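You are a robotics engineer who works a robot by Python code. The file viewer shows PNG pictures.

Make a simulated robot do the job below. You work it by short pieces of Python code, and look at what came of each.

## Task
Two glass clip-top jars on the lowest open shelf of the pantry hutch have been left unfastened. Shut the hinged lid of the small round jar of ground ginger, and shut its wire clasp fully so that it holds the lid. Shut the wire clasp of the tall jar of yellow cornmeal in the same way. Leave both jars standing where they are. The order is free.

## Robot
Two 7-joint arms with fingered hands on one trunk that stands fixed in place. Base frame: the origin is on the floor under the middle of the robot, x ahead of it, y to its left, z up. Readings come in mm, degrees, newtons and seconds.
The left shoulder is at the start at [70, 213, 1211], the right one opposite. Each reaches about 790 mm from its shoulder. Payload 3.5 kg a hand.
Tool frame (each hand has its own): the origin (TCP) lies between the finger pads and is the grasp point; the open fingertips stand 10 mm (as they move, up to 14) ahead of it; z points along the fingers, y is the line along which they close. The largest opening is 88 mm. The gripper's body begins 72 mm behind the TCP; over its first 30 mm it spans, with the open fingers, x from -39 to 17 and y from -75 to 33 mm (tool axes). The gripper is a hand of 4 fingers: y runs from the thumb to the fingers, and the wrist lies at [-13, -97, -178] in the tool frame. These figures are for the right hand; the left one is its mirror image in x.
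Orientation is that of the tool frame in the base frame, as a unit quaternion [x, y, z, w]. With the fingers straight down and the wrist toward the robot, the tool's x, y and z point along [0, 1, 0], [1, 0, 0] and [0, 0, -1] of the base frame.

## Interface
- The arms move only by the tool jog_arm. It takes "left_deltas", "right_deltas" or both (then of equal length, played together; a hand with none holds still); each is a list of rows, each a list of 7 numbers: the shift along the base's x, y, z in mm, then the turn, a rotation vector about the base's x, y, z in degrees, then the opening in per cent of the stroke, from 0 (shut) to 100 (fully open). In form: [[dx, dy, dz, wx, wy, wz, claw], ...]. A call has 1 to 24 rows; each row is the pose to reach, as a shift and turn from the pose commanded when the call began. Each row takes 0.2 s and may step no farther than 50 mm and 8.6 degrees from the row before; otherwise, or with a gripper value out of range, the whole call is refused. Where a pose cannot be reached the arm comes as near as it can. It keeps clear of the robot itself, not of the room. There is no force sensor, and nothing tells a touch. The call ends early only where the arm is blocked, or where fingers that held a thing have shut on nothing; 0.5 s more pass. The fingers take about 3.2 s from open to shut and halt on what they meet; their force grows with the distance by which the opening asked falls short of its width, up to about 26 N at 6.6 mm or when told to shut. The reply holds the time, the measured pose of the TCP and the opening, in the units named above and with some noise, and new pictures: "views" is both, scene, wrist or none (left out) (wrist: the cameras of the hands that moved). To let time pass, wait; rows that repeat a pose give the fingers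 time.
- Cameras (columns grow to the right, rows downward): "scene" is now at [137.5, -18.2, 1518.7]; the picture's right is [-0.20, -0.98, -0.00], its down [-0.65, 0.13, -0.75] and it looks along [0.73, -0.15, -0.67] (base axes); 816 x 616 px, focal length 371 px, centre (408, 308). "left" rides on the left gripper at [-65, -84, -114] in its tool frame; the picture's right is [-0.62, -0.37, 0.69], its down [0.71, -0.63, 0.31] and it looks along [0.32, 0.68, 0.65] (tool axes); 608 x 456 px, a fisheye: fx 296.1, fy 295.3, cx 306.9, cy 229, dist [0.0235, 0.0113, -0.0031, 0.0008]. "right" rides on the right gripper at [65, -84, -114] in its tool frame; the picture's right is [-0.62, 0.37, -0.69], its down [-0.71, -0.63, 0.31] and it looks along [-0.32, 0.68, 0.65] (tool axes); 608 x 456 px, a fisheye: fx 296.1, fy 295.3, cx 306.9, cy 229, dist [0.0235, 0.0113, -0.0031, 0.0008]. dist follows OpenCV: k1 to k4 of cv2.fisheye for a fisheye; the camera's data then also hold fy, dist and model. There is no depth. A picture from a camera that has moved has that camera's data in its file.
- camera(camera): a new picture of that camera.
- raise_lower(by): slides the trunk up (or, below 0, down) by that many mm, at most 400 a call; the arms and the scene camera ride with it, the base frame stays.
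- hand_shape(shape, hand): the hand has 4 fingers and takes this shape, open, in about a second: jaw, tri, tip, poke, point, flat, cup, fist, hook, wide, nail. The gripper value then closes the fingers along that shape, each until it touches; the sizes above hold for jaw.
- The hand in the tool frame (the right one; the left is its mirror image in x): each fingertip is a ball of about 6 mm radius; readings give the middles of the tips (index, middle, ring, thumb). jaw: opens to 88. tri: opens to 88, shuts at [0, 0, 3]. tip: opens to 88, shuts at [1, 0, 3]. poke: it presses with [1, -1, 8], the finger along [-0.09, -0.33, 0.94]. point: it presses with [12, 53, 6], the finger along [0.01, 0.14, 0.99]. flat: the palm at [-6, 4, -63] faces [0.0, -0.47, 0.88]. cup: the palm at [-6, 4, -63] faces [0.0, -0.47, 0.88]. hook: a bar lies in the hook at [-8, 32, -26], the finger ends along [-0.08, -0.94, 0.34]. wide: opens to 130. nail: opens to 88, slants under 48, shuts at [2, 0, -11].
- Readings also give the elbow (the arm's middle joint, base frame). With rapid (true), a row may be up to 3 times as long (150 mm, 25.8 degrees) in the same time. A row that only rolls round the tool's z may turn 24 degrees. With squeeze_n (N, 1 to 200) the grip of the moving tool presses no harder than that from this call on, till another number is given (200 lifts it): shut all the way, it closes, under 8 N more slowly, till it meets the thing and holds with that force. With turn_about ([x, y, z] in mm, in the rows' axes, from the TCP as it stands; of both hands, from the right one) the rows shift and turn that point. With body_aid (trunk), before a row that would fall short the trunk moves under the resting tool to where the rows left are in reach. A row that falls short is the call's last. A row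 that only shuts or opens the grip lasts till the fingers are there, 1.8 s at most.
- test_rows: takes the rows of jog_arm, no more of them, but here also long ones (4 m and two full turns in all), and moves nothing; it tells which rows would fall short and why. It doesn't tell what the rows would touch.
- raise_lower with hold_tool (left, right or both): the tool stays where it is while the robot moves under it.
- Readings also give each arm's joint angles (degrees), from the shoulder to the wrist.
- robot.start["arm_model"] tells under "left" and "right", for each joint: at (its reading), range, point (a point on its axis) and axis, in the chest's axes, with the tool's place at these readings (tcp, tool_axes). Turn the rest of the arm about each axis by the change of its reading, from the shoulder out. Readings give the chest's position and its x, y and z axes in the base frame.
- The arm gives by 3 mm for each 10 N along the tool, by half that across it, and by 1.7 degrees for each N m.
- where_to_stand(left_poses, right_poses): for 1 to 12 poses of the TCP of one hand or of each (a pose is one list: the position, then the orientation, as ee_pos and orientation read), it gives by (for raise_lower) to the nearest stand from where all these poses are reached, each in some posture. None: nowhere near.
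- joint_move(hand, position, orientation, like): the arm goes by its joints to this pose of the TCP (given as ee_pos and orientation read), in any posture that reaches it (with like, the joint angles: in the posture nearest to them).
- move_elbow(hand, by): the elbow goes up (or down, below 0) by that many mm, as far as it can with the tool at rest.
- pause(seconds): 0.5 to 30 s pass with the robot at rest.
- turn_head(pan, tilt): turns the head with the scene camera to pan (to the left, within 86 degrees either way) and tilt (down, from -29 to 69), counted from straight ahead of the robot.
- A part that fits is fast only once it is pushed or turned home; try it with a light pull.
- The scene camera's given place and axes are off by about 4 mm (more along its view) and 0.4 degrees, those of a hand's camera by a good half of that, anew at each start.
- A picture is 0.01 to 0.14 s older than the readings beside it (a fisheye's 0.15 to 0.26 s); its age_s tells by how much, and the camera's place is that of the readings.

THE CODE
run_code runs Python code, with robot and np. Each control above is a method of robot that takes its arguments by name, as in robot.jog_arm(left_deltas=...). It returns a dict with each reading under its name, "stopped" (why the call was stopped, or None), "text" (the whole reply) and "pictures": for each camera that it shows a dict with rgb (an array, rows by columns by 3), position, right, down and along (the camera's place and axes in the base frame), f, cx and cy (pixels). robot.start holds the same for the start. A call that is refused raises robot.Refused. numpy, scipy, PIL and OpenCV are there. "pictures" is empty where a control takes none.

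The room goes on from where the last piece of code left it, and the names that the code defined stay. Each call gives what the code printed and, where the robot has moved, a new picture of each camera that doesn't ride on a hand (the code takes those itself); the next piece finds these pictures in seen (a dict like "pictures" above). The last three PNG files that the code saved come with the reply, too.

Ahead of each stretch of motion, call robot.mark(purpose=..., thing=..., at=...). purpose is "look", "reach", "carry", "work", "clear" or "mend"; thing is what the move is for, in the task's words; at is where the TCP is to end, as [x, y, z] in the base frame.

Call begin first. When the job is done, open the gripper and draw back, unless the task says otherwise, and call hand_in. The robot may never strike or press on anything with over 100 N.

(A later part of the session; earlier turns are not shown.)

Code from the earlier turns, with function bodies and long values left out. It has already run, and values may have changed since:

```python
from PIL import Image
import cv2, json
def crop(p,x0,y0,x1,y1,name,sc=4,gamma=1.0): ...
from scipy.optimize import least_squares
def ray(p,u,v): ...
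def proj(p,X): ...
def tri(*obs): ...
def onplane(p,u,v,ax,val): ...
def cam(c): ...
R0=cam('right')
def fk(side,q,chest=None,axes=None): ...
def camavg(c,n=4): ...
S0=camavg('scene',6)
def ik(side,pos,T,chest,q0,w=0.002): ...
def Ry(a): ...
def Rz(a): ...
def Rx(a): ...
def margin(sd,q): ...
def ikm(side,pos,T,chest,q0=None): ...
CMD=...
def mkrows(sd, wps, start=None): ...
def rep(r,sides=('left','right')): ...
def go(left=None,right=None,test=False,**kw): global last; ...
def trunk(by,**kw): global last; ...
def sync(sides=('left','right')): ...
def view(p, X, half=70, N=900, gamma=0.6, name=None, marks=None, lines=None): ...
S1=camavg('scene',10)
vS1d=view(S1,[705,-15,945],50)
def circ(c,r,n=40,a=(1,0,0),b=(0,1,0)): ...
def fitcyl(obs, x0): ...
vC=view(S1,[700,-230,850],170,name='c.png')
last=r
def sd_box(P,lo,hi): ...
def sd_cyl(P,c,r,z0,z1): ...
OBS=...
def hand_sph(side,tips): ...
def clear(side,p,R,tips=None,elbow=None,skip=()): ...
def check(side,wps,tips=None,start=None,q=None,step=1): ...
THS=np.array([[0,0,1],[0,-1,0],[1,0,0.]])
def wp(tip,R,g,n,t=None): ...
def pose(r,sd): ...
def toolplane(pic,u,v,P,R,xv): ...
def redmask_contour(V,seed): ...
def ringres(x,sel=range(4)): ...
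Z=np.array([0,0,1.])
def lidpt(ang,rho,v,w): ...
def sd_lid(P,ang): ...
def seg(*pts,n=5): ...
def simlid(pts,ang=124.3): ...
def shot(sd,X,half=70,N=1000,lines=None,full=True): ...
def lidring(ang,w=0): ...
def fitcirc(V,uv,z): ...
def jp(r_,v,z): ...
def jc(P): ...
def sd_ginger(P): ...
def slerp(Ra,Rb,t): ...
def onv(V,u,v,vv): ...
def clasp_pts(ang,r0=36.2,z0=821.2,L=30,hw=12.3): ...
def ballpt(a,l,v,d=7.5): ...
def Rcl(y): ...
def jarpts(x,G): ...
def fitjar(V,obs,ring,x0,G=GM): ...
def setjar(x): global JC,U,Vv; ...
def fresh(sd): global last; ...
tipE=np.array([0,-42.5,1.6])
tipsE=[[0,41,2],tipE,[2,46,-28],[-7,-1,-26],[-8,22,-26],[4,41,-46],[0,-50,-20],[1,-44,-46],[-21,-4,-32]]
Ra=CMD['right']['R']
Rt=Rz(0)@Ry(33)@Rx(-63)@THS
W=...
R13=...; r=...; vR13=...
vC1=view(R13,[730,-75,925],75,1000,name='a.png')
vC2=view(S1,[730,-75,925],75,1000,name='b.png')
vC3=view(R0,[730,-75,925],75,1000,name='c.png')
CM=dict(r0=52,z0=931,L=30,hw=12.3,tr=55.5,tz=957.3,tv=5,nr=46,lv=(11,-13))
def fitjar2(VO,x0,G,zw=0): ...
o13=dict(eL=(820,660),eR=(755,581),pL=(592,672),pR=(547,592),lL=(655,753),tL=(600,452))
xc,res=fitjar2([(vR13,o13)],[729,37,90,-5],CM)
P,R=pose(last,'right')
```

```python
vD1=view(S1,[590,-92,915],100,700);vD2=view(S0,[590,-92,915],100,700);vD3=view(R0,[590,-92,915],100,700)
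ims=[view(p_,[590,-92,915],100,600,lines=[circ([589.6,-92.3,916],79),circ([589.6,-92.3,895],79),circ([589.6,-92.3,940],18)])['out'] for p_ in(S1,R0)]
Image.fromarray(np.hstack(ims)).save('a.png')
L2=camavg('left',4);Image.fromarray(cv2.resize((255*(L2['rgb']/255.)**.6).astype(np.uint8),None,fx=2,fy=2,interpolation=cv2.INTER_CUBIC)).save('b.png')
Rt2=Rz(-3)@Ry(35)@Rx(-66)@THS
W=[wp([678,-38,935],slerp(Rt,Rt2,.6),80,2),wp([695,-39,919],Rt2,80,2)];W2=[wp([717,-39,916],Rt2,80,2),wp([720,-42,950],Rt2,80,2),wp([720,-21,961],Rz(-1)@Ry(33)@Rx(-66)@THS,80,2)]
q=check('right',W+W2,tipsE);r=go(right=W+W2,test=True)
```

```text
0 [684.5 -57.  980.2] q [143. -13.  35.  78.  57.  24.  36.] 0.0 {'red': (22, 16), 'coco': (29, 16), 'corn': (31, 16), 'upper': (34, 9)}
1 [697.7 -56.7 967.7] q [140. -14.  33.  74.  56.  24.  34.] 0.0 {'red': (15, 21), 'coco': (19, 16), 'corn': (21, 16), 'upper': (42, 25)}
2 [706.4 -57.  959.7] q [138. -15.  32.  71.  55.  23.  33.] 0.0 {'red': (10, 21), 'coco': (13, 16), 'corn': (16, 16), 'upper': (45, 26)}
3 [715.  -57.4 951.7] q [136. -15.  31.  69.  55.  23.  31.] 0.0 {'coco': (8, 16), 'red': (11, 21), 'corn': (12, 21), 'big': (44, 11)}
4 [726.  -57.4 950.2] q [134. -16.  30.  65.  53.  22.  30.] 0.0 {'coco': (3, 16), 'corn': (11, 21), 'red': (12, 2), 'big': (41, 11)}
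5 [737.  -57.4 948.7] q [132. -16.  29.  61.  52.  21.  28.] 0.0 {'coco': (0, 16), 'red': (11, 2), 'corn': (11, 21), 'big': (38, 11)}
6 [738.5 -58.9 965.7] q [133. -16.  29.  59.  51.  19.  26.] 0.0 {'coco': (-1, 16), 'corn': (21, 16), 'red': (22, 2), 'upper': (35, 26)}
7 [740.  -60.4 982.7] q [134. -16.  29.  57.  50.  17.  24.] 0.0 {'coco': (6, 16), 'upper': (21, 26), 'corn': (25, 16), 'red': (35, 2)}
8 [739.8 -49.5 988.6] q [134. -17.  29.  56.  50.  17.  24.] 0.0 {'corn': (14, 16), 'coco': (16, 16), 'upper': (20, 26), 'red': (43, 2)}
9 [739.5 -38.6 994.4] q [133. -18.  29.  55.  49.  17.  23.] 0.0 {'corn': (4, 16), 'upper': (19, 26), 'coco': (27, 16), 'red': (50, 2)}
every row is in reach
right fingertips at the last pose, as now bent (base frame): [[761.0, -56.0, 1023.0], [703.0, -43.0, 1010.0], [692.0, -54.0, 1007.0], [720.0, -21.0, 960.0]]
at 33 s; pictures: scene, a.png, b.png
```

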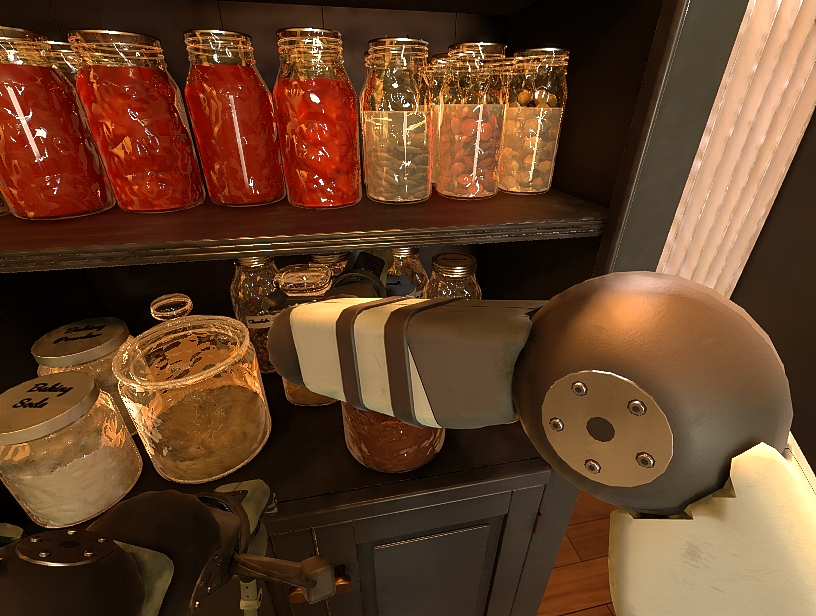

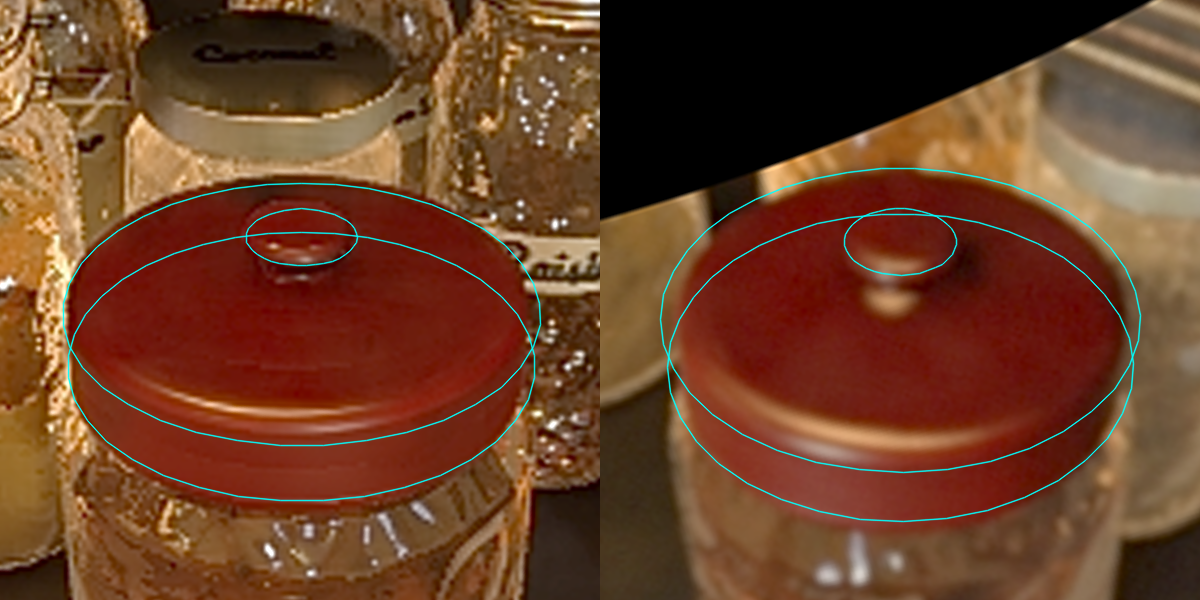

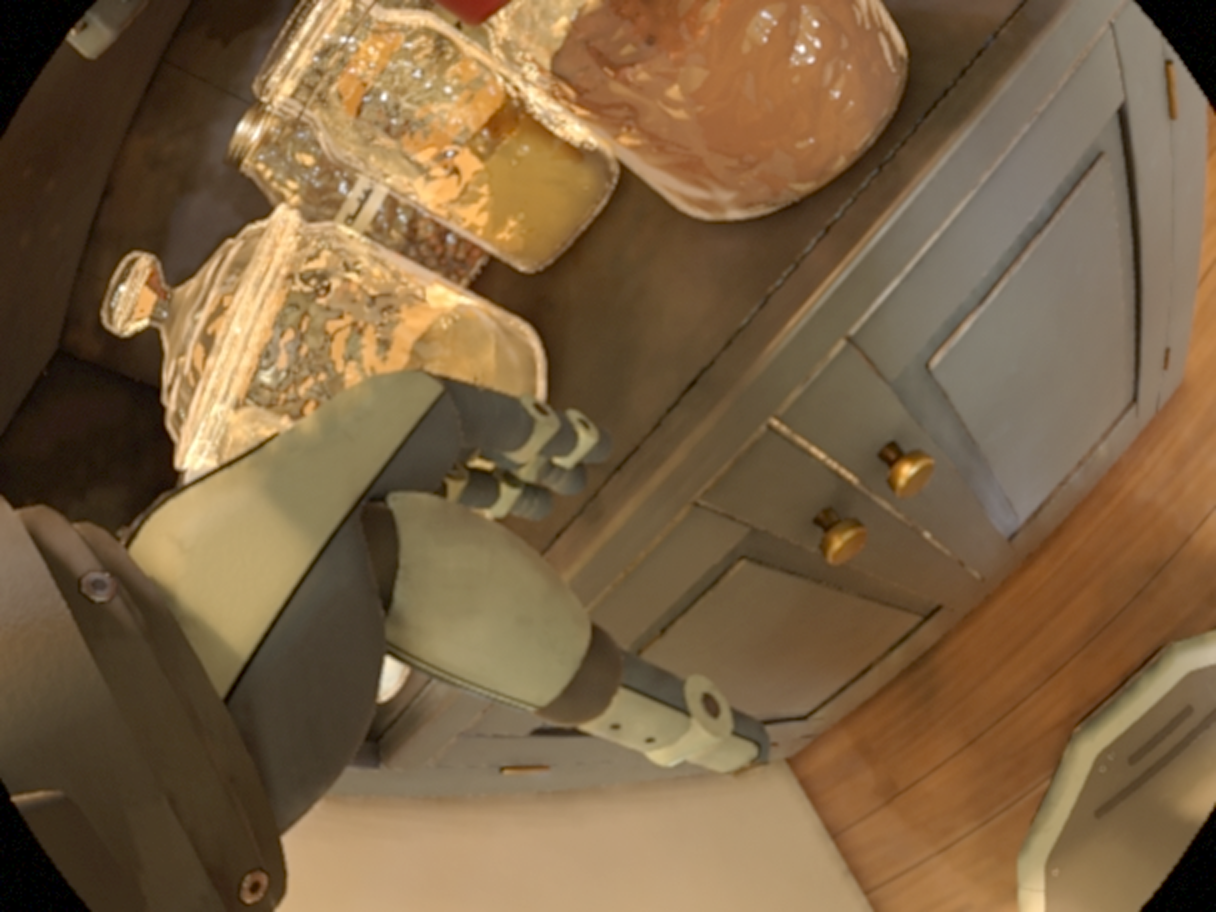

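```python
OBS['coco']=lambda P:np.minimum(sd_cyl(P,[744,-103],54,740,932),sd_cyl(P,[744,-103],59,740,912))
r=go(right=W)
R14,vR14=shot('right',[722,-25,932],45,1100,lines=[np.array([jarpts(xc,CM)[k] for k in('pL','eL','eR','pR')])])
v=view(R14,[722,-25,932],45,1100,name='c.png')
```

```text
t 33.9 stopped: None chest [2.8, -1.2, 881.3]
right [714.6, -57.0, 948.3] err [-0.4  0.4 -3.4] [-0.2  0.1 -0. ] w 70.7 q [135.7, -13.3, 34.7, 69.8, 56.7, 25.7, 29.7] elb [284.8, -130.5, 1068.3] 
  tips [[0.0, 41.1, 2.7], [-6.6, -3.0, -38.8], [-20.8, -6.2, -45.6], [-0.1, -42.5, 1.6]]
tips [737.5 -74.8 977.6 694.5 -38.9 915.5]
at 34 s; pictures: scene, a.png, b.png, c.png
```

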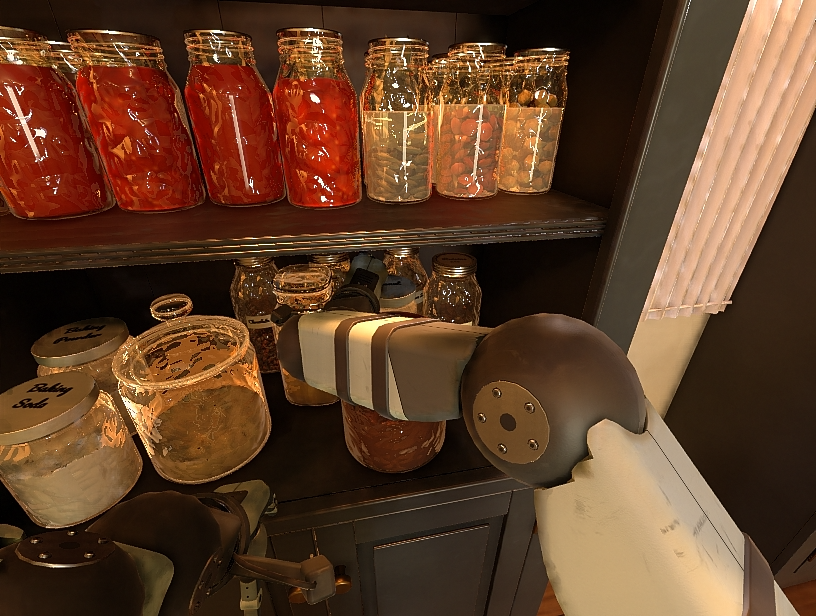

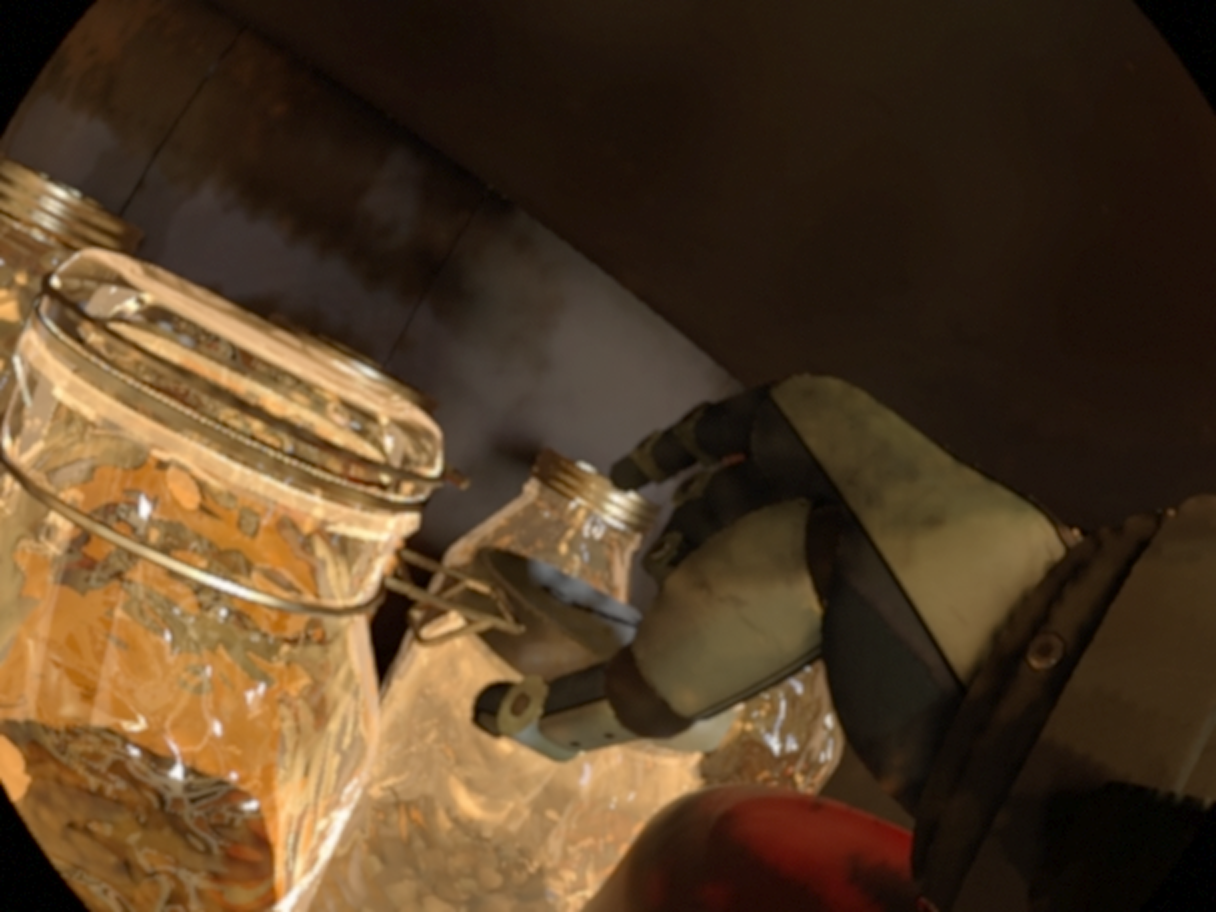

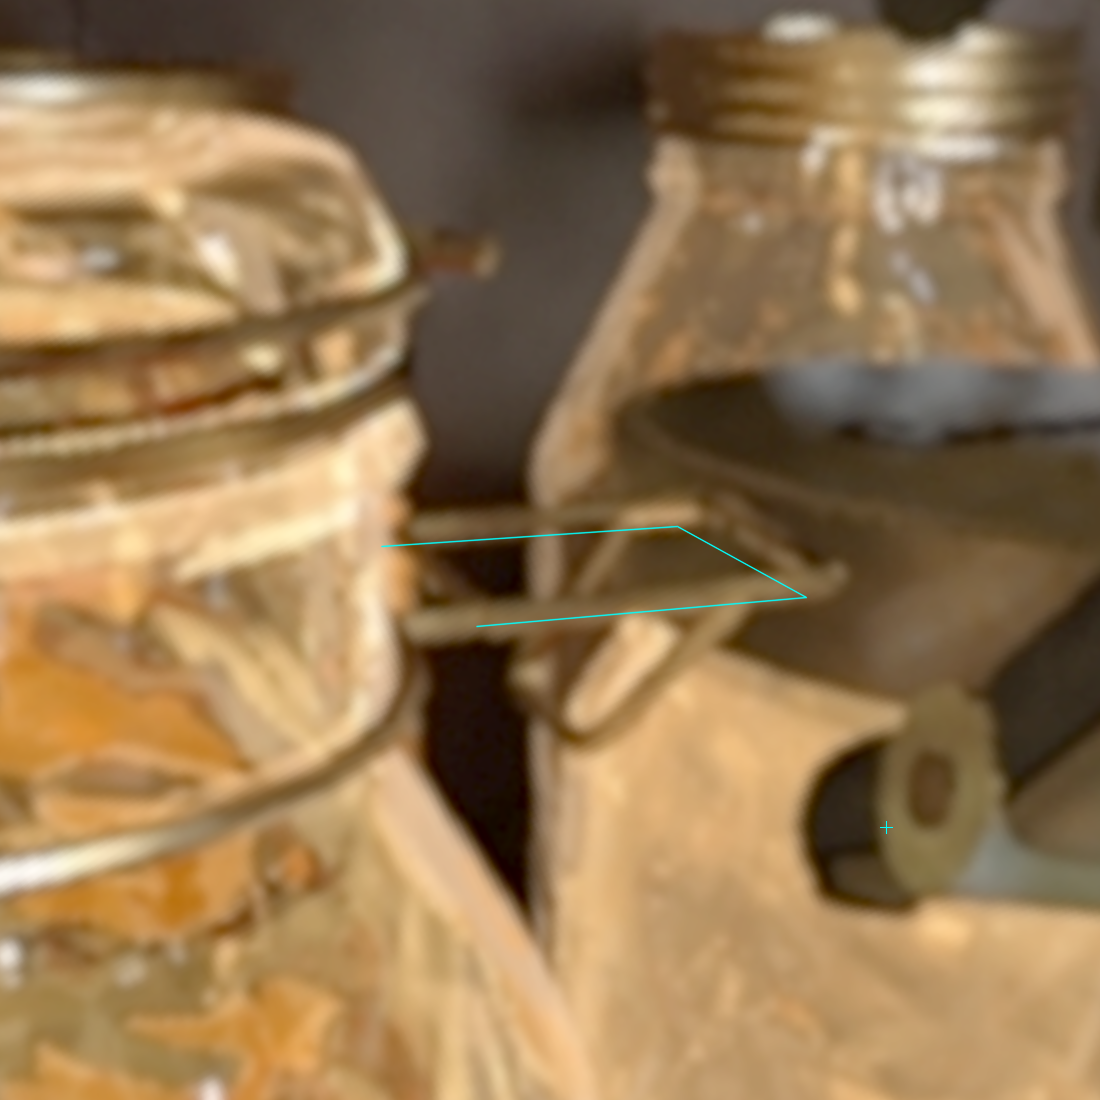

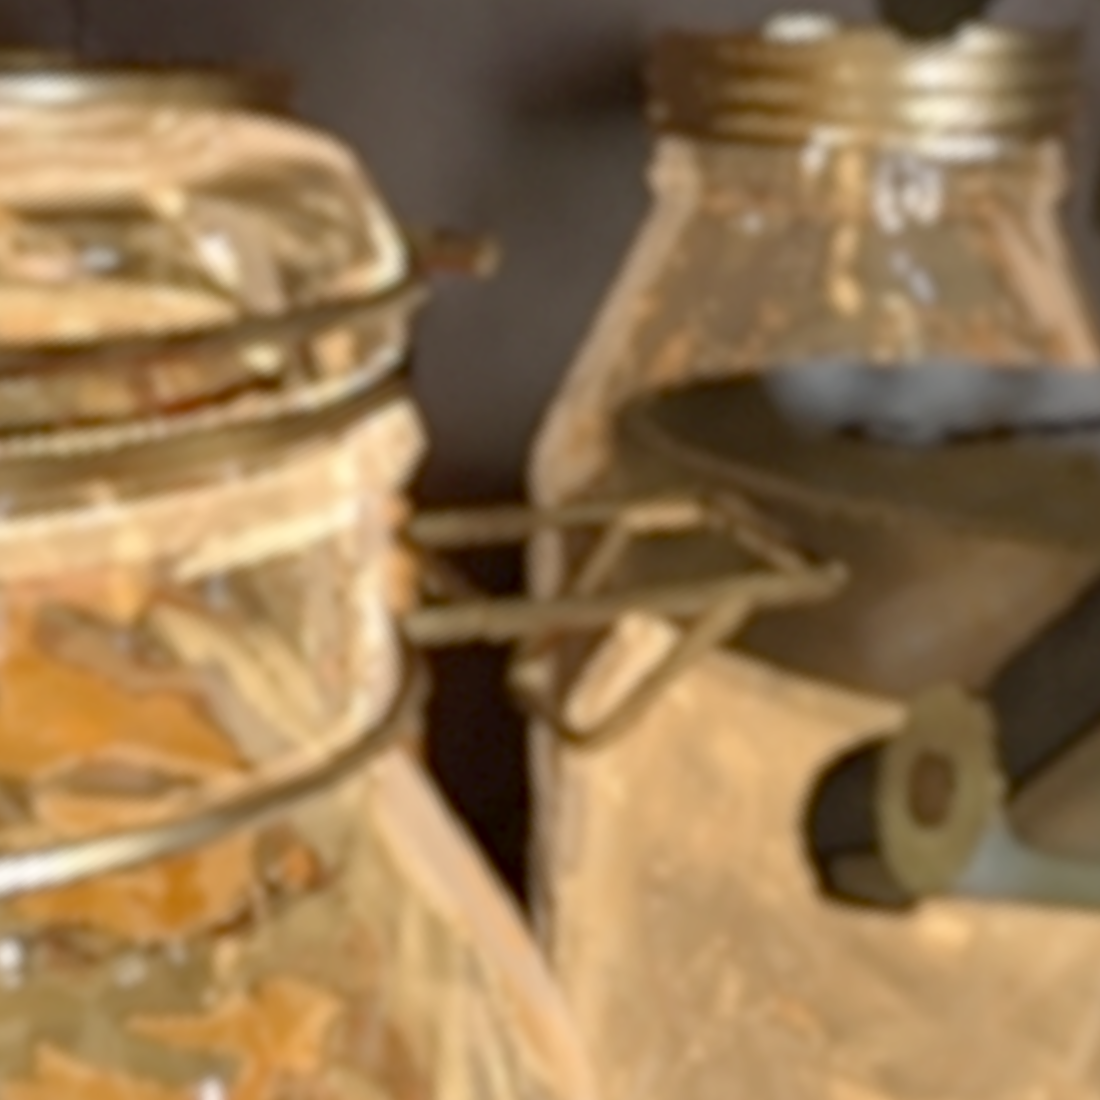

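```python
o14=dict(eL=(835,580),eR=(712,510),pL=(490,622),lL=(575,738),lR=(520,685),tL=(488,262))
o13=dict(eL=(820,660),eR=(755,581),pL=(592,672),lL=(655,753),lR=(625,690),tL=(600,452))
for k in o14: print(k,tri((vR13,*o13[k]),(vR14,*o14[k])))
print('branch',tri((vR13,760,664),(vR14,745,595)))
print(R14['position'])
for x in(706,710,714):
    print(x,[onplane(vR14,*o14[k],0,x+d) for k,d in(('eL',0),('pL',0.5),('lL',0.5),('eR',24.6),('tL',7.8))])
print('coco',fitcyl([(vC1,280,480),(vR14,612,450),(vC2,328,420),(vC3,342,520),(vC,232,260)],[744,-103,54]))
```

```text
eL (array([706.5, -42.3, 931. ]), [0.1, 0.1])
eR (array([726.6, -43.2, 932.5]), [0.8, 0.8])
pL (array([714.7, -15.9, 929.4]), [0.1, 0.1])
lL (array([714.1, -23.6, 917.9]), [0.8, 0.8])
lR (array([730.5, -26.3, 917.4]), [0.3, 0.3])
tL (array([718. , -17.7, 956.3]), [0.1, 0.1])
branch (array([709.7, -35.9, 929.9]), [0.0, 0.0])
[597.8  42.3 973.6]
706 [array([706. , -41.8, 931.3]), array([706.5, -11.7, 932.5]), array([706.5, -18.7, 922.3]), array([730.6, -46.5, 930.6]), array([713.8, -15.5, 957. ])]
710 [array([710. , -45. , 929.8]), array([710.5, -13.7, 931. ]), array([710.5, -21. , 920.4]), array([734.6, -49.2, 929.3]), array([717.8, -17.5, 956.4])]
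714 [array([714. , -48.1, 928.2]), array([714.5, -15.7, 929.5]), array([714.5, -23.2, 918.5]), array([738.6, -51.9, 928. ]), array([721.8, -19.5, 955.8])]
coco (array([ 741. , -104.6,   54.5]), array([ 0.5, -0.5,  0. , -0.1,  0. ]))
at 34 s; pictures: none, as the robot has not moved
```

```python
def cpt(a,l,x,d=8.3):
    a=np.radians(a);return np.array([x,-15.3-l*np.cos(a)-d*np.sin(a),930+l*np.sin(a)-d*np.cos(a)])
def cclasp(ang):
    a=np.radians(ang);u=np.array([np.cos(np.radians(86)),np.sin(np.radians(86)),0]);v=np.array([-u[1],u[0],0]);C=np.array([713,-15.3,930])-12.3*v
    f=lambda l,t,vv:C-u*(l*np.cos(a)-t*np.sin(a))+vv*v+Z*(l*np.sin(a)+t*np.cos(a));hw=12.3
    return [np.array([f(0,0,hw),f(30,0,hw),f(30,0,-hw),f(0,0,-hw)]),np.array([f(21.3,0,hw),f(9,-12,hw),f(9,-12,-hw),f(21.3,0,-hw)])]
off=np.array([0.3,-0.4,2.2]);Rt3=Rz(-1)@Ry(33)@Rx(-66)@THS
W=[wp(np.array([705,-41,916.5])+off,Rt2,80,1),wp(np.array([712,-42.5,917.5])+off,Rt2,80,1)]
for a in range(0,71,10):
    t=a/70;W.append(wp(cpt(a,28-0.5*t,712)+off,slerp(Rt2,Rt3,t),80,1))
q=check('right',W,tipsE,step=2);r=go(right=W,test=True)
if r['text'].startswith('every row'):
    robot.mark(purpose="work",thing="wire clasp of the cornmeal jar",at=[float(x) for x in wp(cpt(90,28,711.5),Rt3,80,1)[0]])
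    r=go(right=W)
    R15,vR15=shot('right',[722,-20,942],40,1000,lines=cclasp(70),full=False)
    v=view(R15,[722,-20,942],40,1000,name='c.png')
```

```text
0 [725.3 -59.8 951.4] q [133. -14.  33.  65.  54.  24.  27.] 0.0 {'coco': (8, 16), 'red': (11, 2), 'corn': (14, 21), 'big': (44, 11)}
2 [732.3 -62.1 956.6] q [133. -14.  33.  63.  53.  23.  25.] 0.0 {'coco': (6, 16), 'red': (13, 2), 'corn': (19, 21), 'upper': (42, 26)}
4 [732.2 -62.9 966.9] q [134. -13.  33.  63.  52.  23.  25.] 0.0 {'coco': (5, 16), 'red': (18, 2), 'corn': (25, 16), 'upper': (35, 26)}
6 [732.  -60.2 976.8] q [135. -13.  33.  63.  51.  23.  24.] 0.0 {'coco': (12, 16), 'red': (26, 2), 'corn': (26, 16), 'upper': (29, 26)}
8 [731.9 -54.4 985.3] q [135. -14.  33.  62.  51.  23.  23.] 0.0 {'coco': (21, 16), 'corn': (21, 16), 'upper': (24, 26), 'red': (34, 2)}
9 [731.8 -50.5 988.6] q [135. -14.  33.  61.  51.  22.  23.] 0.0 {'corn': (17, 16), 'upper': (23, 26), 'coco': (26, 16), 'red': (38, 2)}
every row is in reach
right fingertips at the last pose, as now bent (base frame): [[754.0, -68.0, 1017.0], [695.0, -55.0, 1004.0], [685.0, -66.0, 1001.0], [712.0, -33.0, 954.0]]
t 36.5 stopped: None chest [2.7, -1.3, 881.3]
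right [732.4, -51.1, 987.8] err [ 0.6 -0.6 -0.8] [-0.3  0.2 -0.2] w 70.8 q [135.8, -13.8, 33.0, 62.1, 51.2, 22.5, 23.5] elb [285.1, -125.9, 1069.9] 
  tips [[0.0, 41.1, 2.7], [-6.6, -3.0, -38.8], [-20.8, -6.2, -45.6], [-0.1, -42.5, 1.6]]
tips [ 754.9  -68.2 1017.8  712.8  -33.6  954.3]
at 37 s; pictures: scene, b.png, c.png
```

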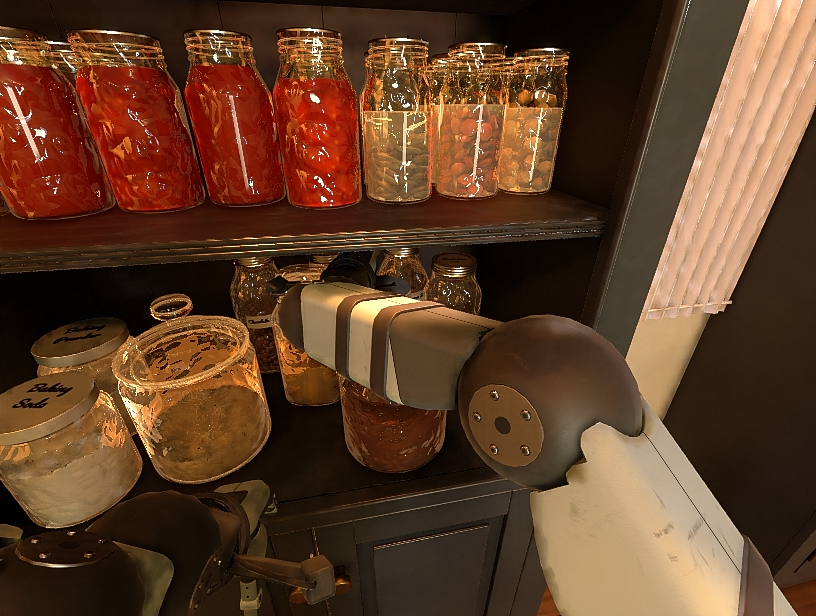

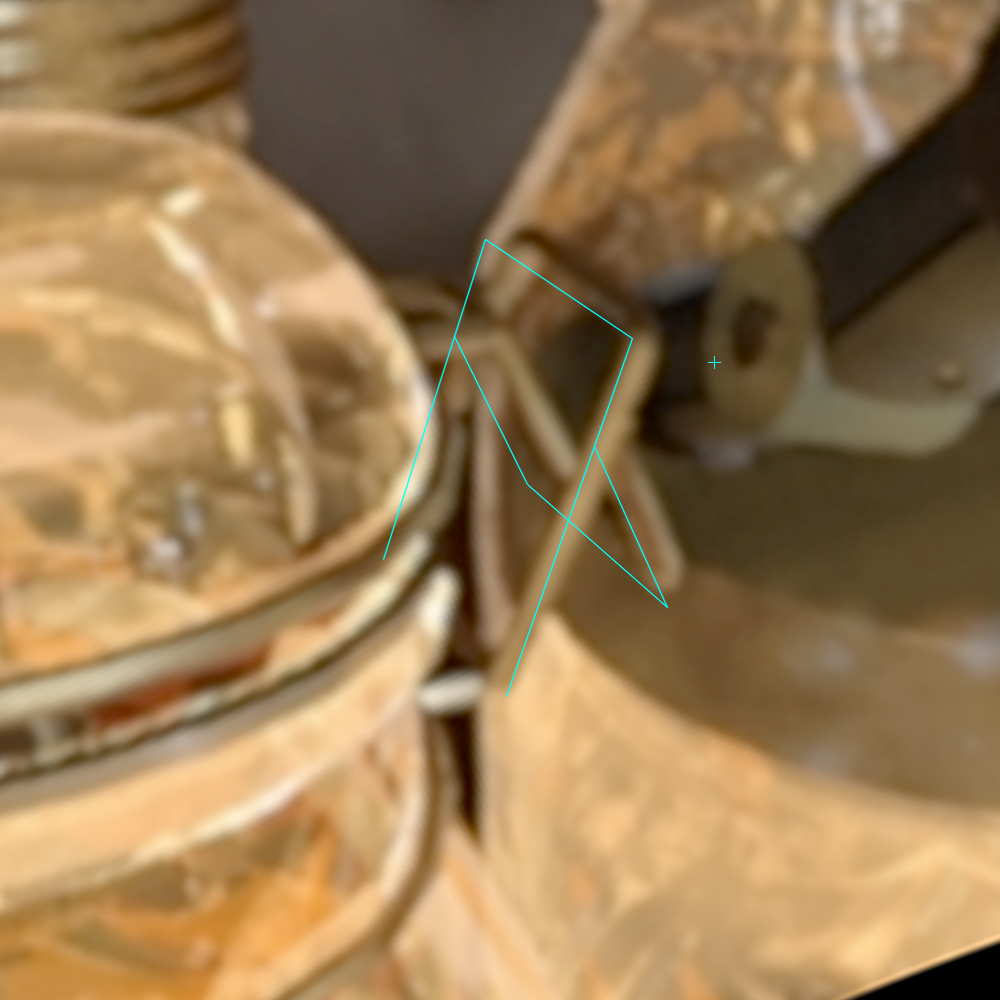

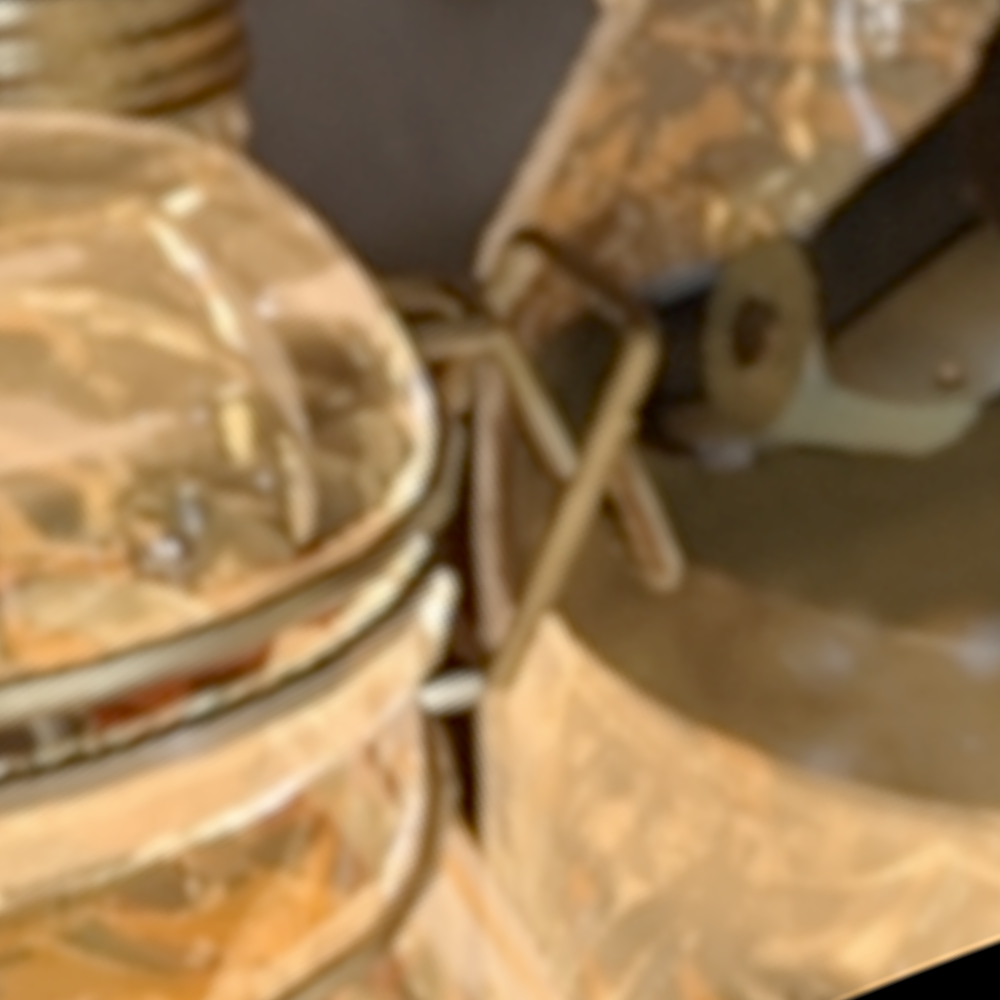

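```python
o15=dict(eL=(648,332),eR=(525,240),pL=(492,688),lL=(668,580),tL=(497,338))
for k in o15: print(k,tri((vR13,*o13[k]),(vR14,*o14[k]),(vR15,*o15[k])))
b0=CMD['right']['p']+CMD['right']['R']@tipE
W=[wp(b0+[0,4.5,2.2],Rt3,80,2),wp(b0+[0,9,3.5],Rt3,80,2)]
r=go(right=W)
R16,vR16=shot('right',[722,-20,942],40,1000,lines=cclasp(90),full=False)
v=view(R16,[722,-20,942],40,1000,name='c.png')
```

```text
eL (array([728.3, -50.6, 930.7]), [10.1, 9.2, 18.7])
eR (array([743.1, -46.8, 935.7]), [9.2, 10.2, 19.2])
pL (array([716.3, -16.4, 928.7]), [0.2, 0.3, 0.4])
lL (array([714.7, -26.7, 923.3]), [6.5, 5.9, 12.2])
tL (array([720.9, -19. , 955.9]), [0.7, 0.1, 0.6])
t 37.7 stopped: None chest [2.7, -1.2, 881.3]
right [731.3, -41.3, 989.6] err [-0.5  0.2 -2.5] [-0.2  0.3 -0.1] w 70.9 q [135.5, -15.1, 33.4, 60.1, 51.9, 21.4, 23.0] elb [281.8, -120.4, 1066.3] 
  tips [[0.0, 41.1, 2.7], [-6.6, -3.0, -38.8], [-20.8, -6.2, -45.6], [0.0, -43.1, 2.0]]
tips [ 753.8  -58.3 1019.6  711.7  -23.5  955.5]
at 38 s; pictures: scene, b.png, c.png
```

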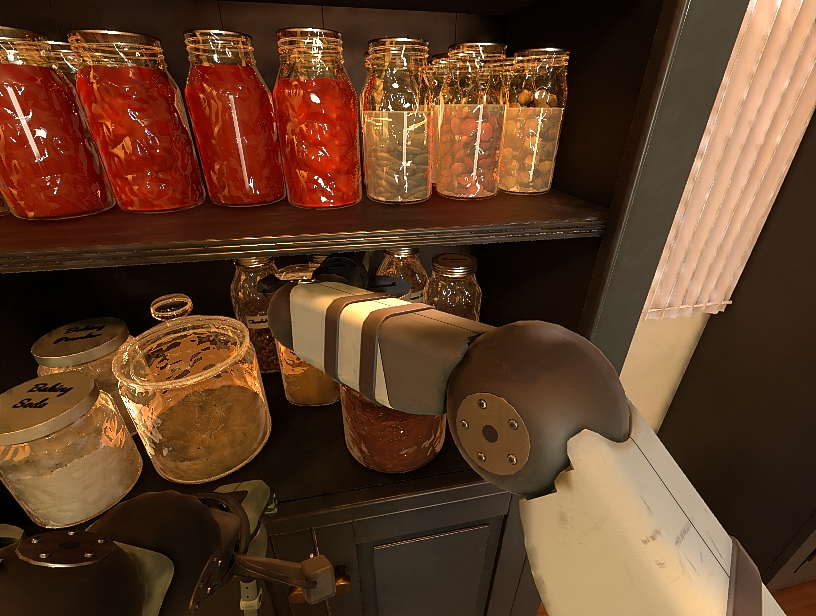

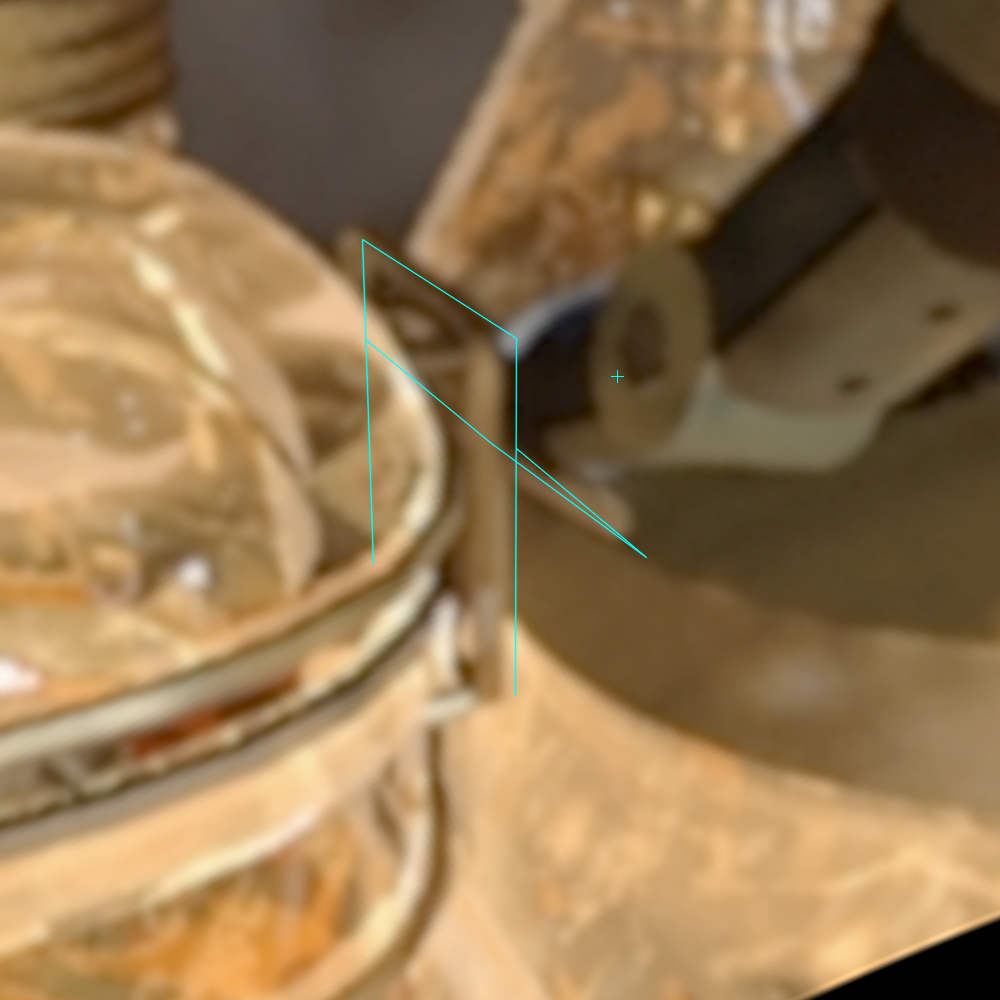

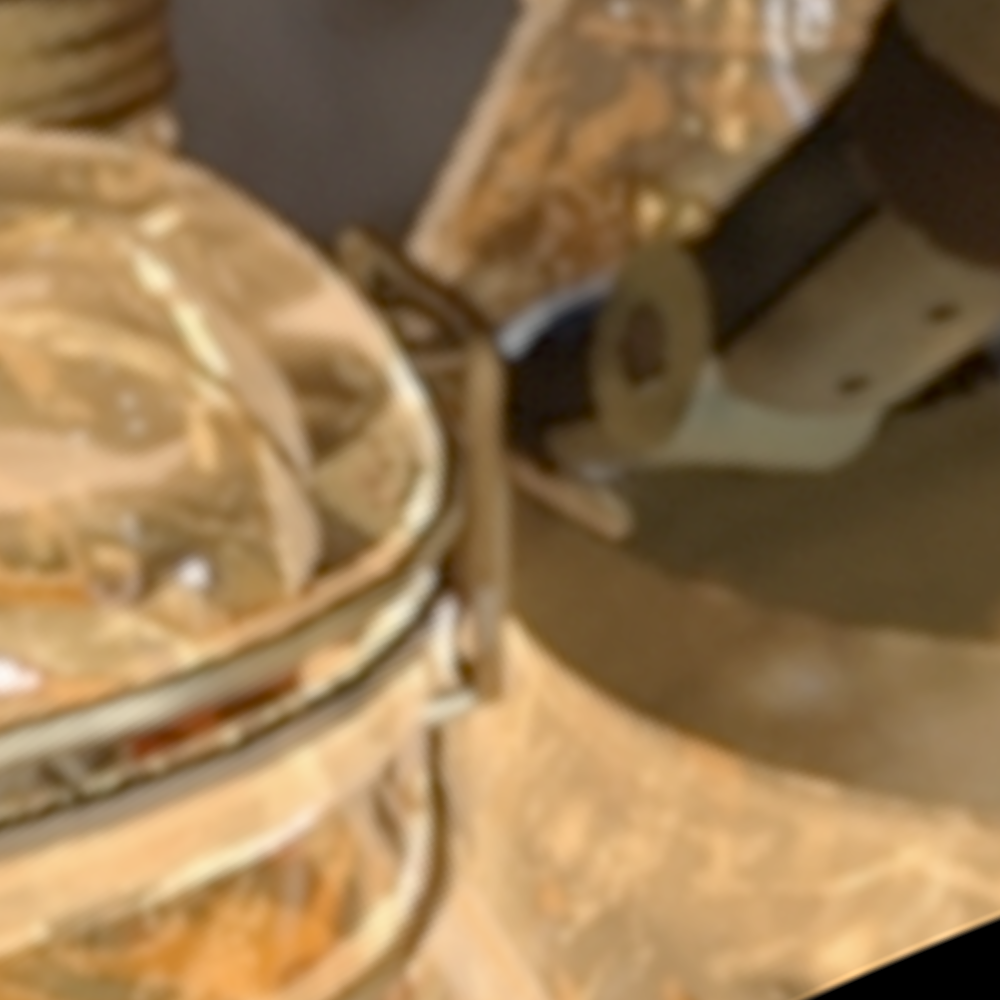

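```python
b0=CMD['right']['p']+CMD['right']['R']@tipE
W=[wp(b0+[0.3,4,1.0],Rt3,80,3)]
r=go(right=W)
R17,vR17=shot('right',[722,-20,942],40,1000,lines=cclasp(90),full=False)
v=view(R17,[722,-20,942],40,1000,name='c.png')
```

```text
t 39.4 stopped: None chest [2.7, -1.5, 881.3]
right [731.6, -38.0, 992.5] err [-0.5 -0.5 -0.6] [-0.3  0.1 -0.1] w 71.3 q [135.2, -15.8, 33.4, 59.0, 52.0, 20.8, 22.6] elb [285.3, -115.7, 1063.2] 
  tips [[0.0, 41.1, 2.7], [-6.6, -3.0, -38.8], [-20.8, -6.2, -45.6], [-1.1, -41.7, 1.4]]
tips [ 754.   -55.  1022.6  712.   -21.8  959.4]
at 39 s; pictures: scene, b.png, c.png
```

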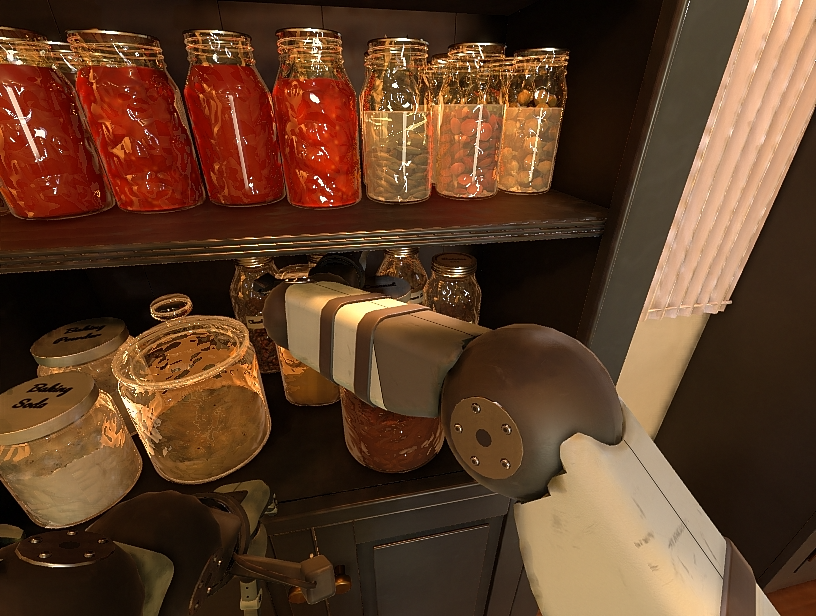

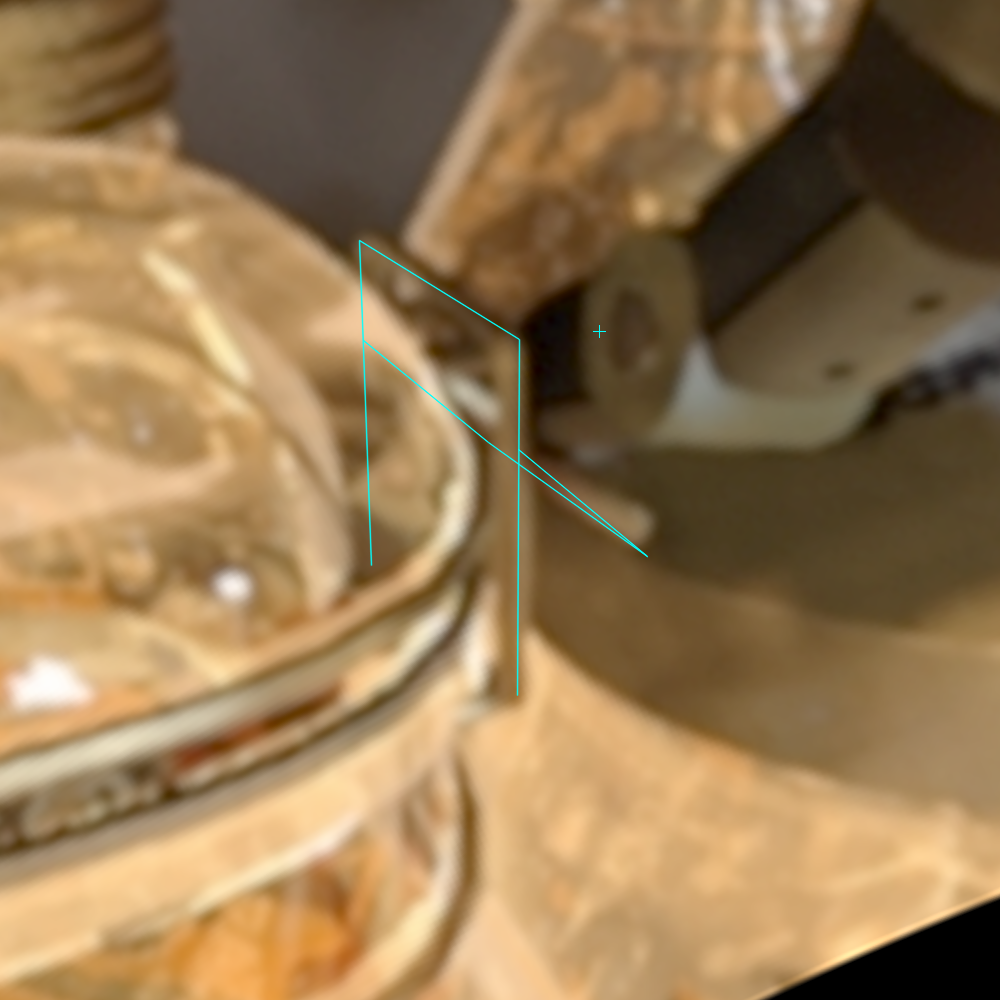

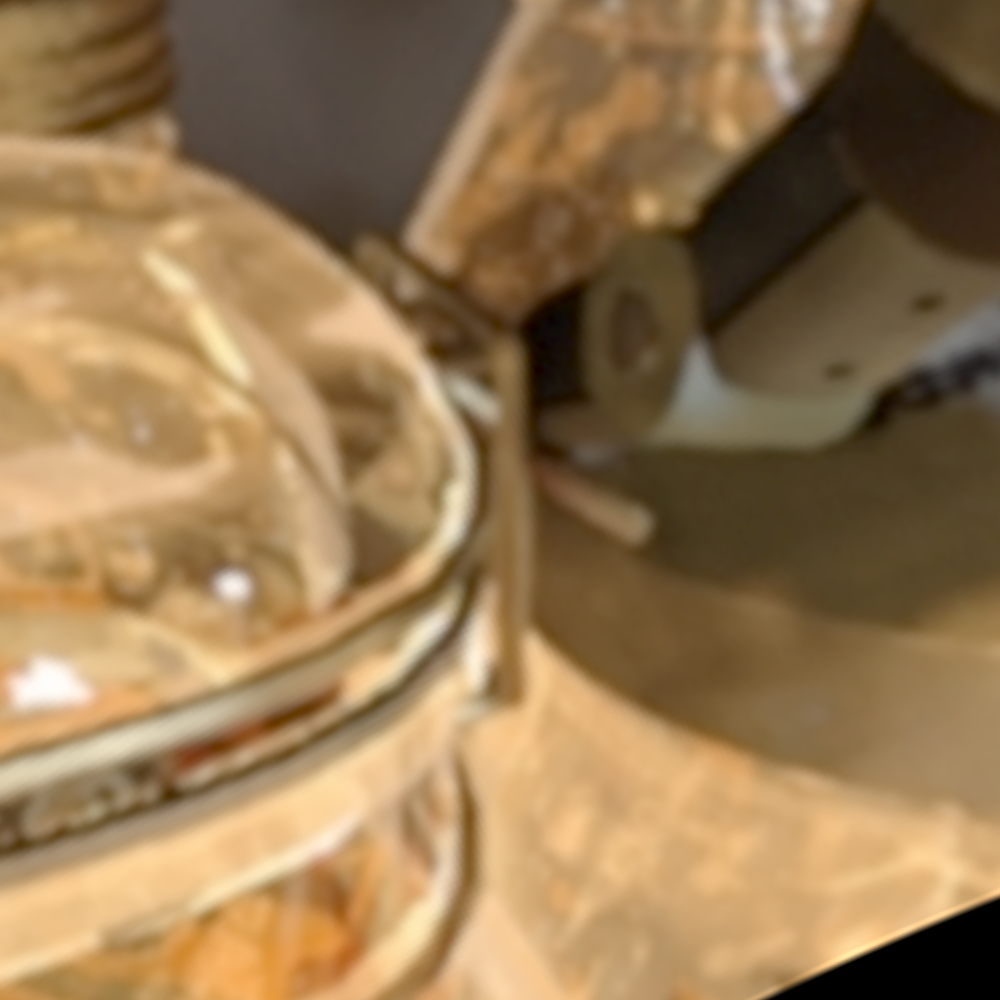

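```python
b0=CMD['right']['p']+CMD['right']['R']@tipE
W=[wp(b0+[0,-7,1],Rt3,80,2),wp(b0+[-10,-14,4],Rt3,80,1),wp([675,-44,968],Rt,80,1),wp([655,-52,970],Rt,80,1)]
robot.mark(purpose="clear",thing="wire clasp of the cornmeal jar",at=[410,-255,800])
r=go(right=W)
R18=camavg('right',10)
vR18=view(R18,[722,-10,942],45,1000,name='c.png');v=view(R18,[722,-10,942],45,1000,name='b.png',lines=cclasp(90))
Image.fromarray(cv2.resize((255*(R18['rgb']/255.)**.7).astype(np.uint8),None,fx=2,fy=2,interpolation=cv2.INTER_CUBIC)).save('a.png')
```

```text
t 40.9 stopped: None chest [2.5, -1.4, 881.3]
right [673.4, -71.8, 1000.6] err [-0.9 -0.5 -2. ] [-0.3  0.  -0.3] w 70.7 q [146.9, -7.9, 38.4, 82.4, 58.7, 25.9, 33.8] elb [246.6, -151.6, 1111.4] 
  tips [[0.0, 41.1, 2.7], [-6.6, -3.0, -38.8], [-20.8, -6.2, -45.6], [0.0, -42.2, 2.1]]
at 41 s; pictures: scene, c.png, b.png, a.png
```

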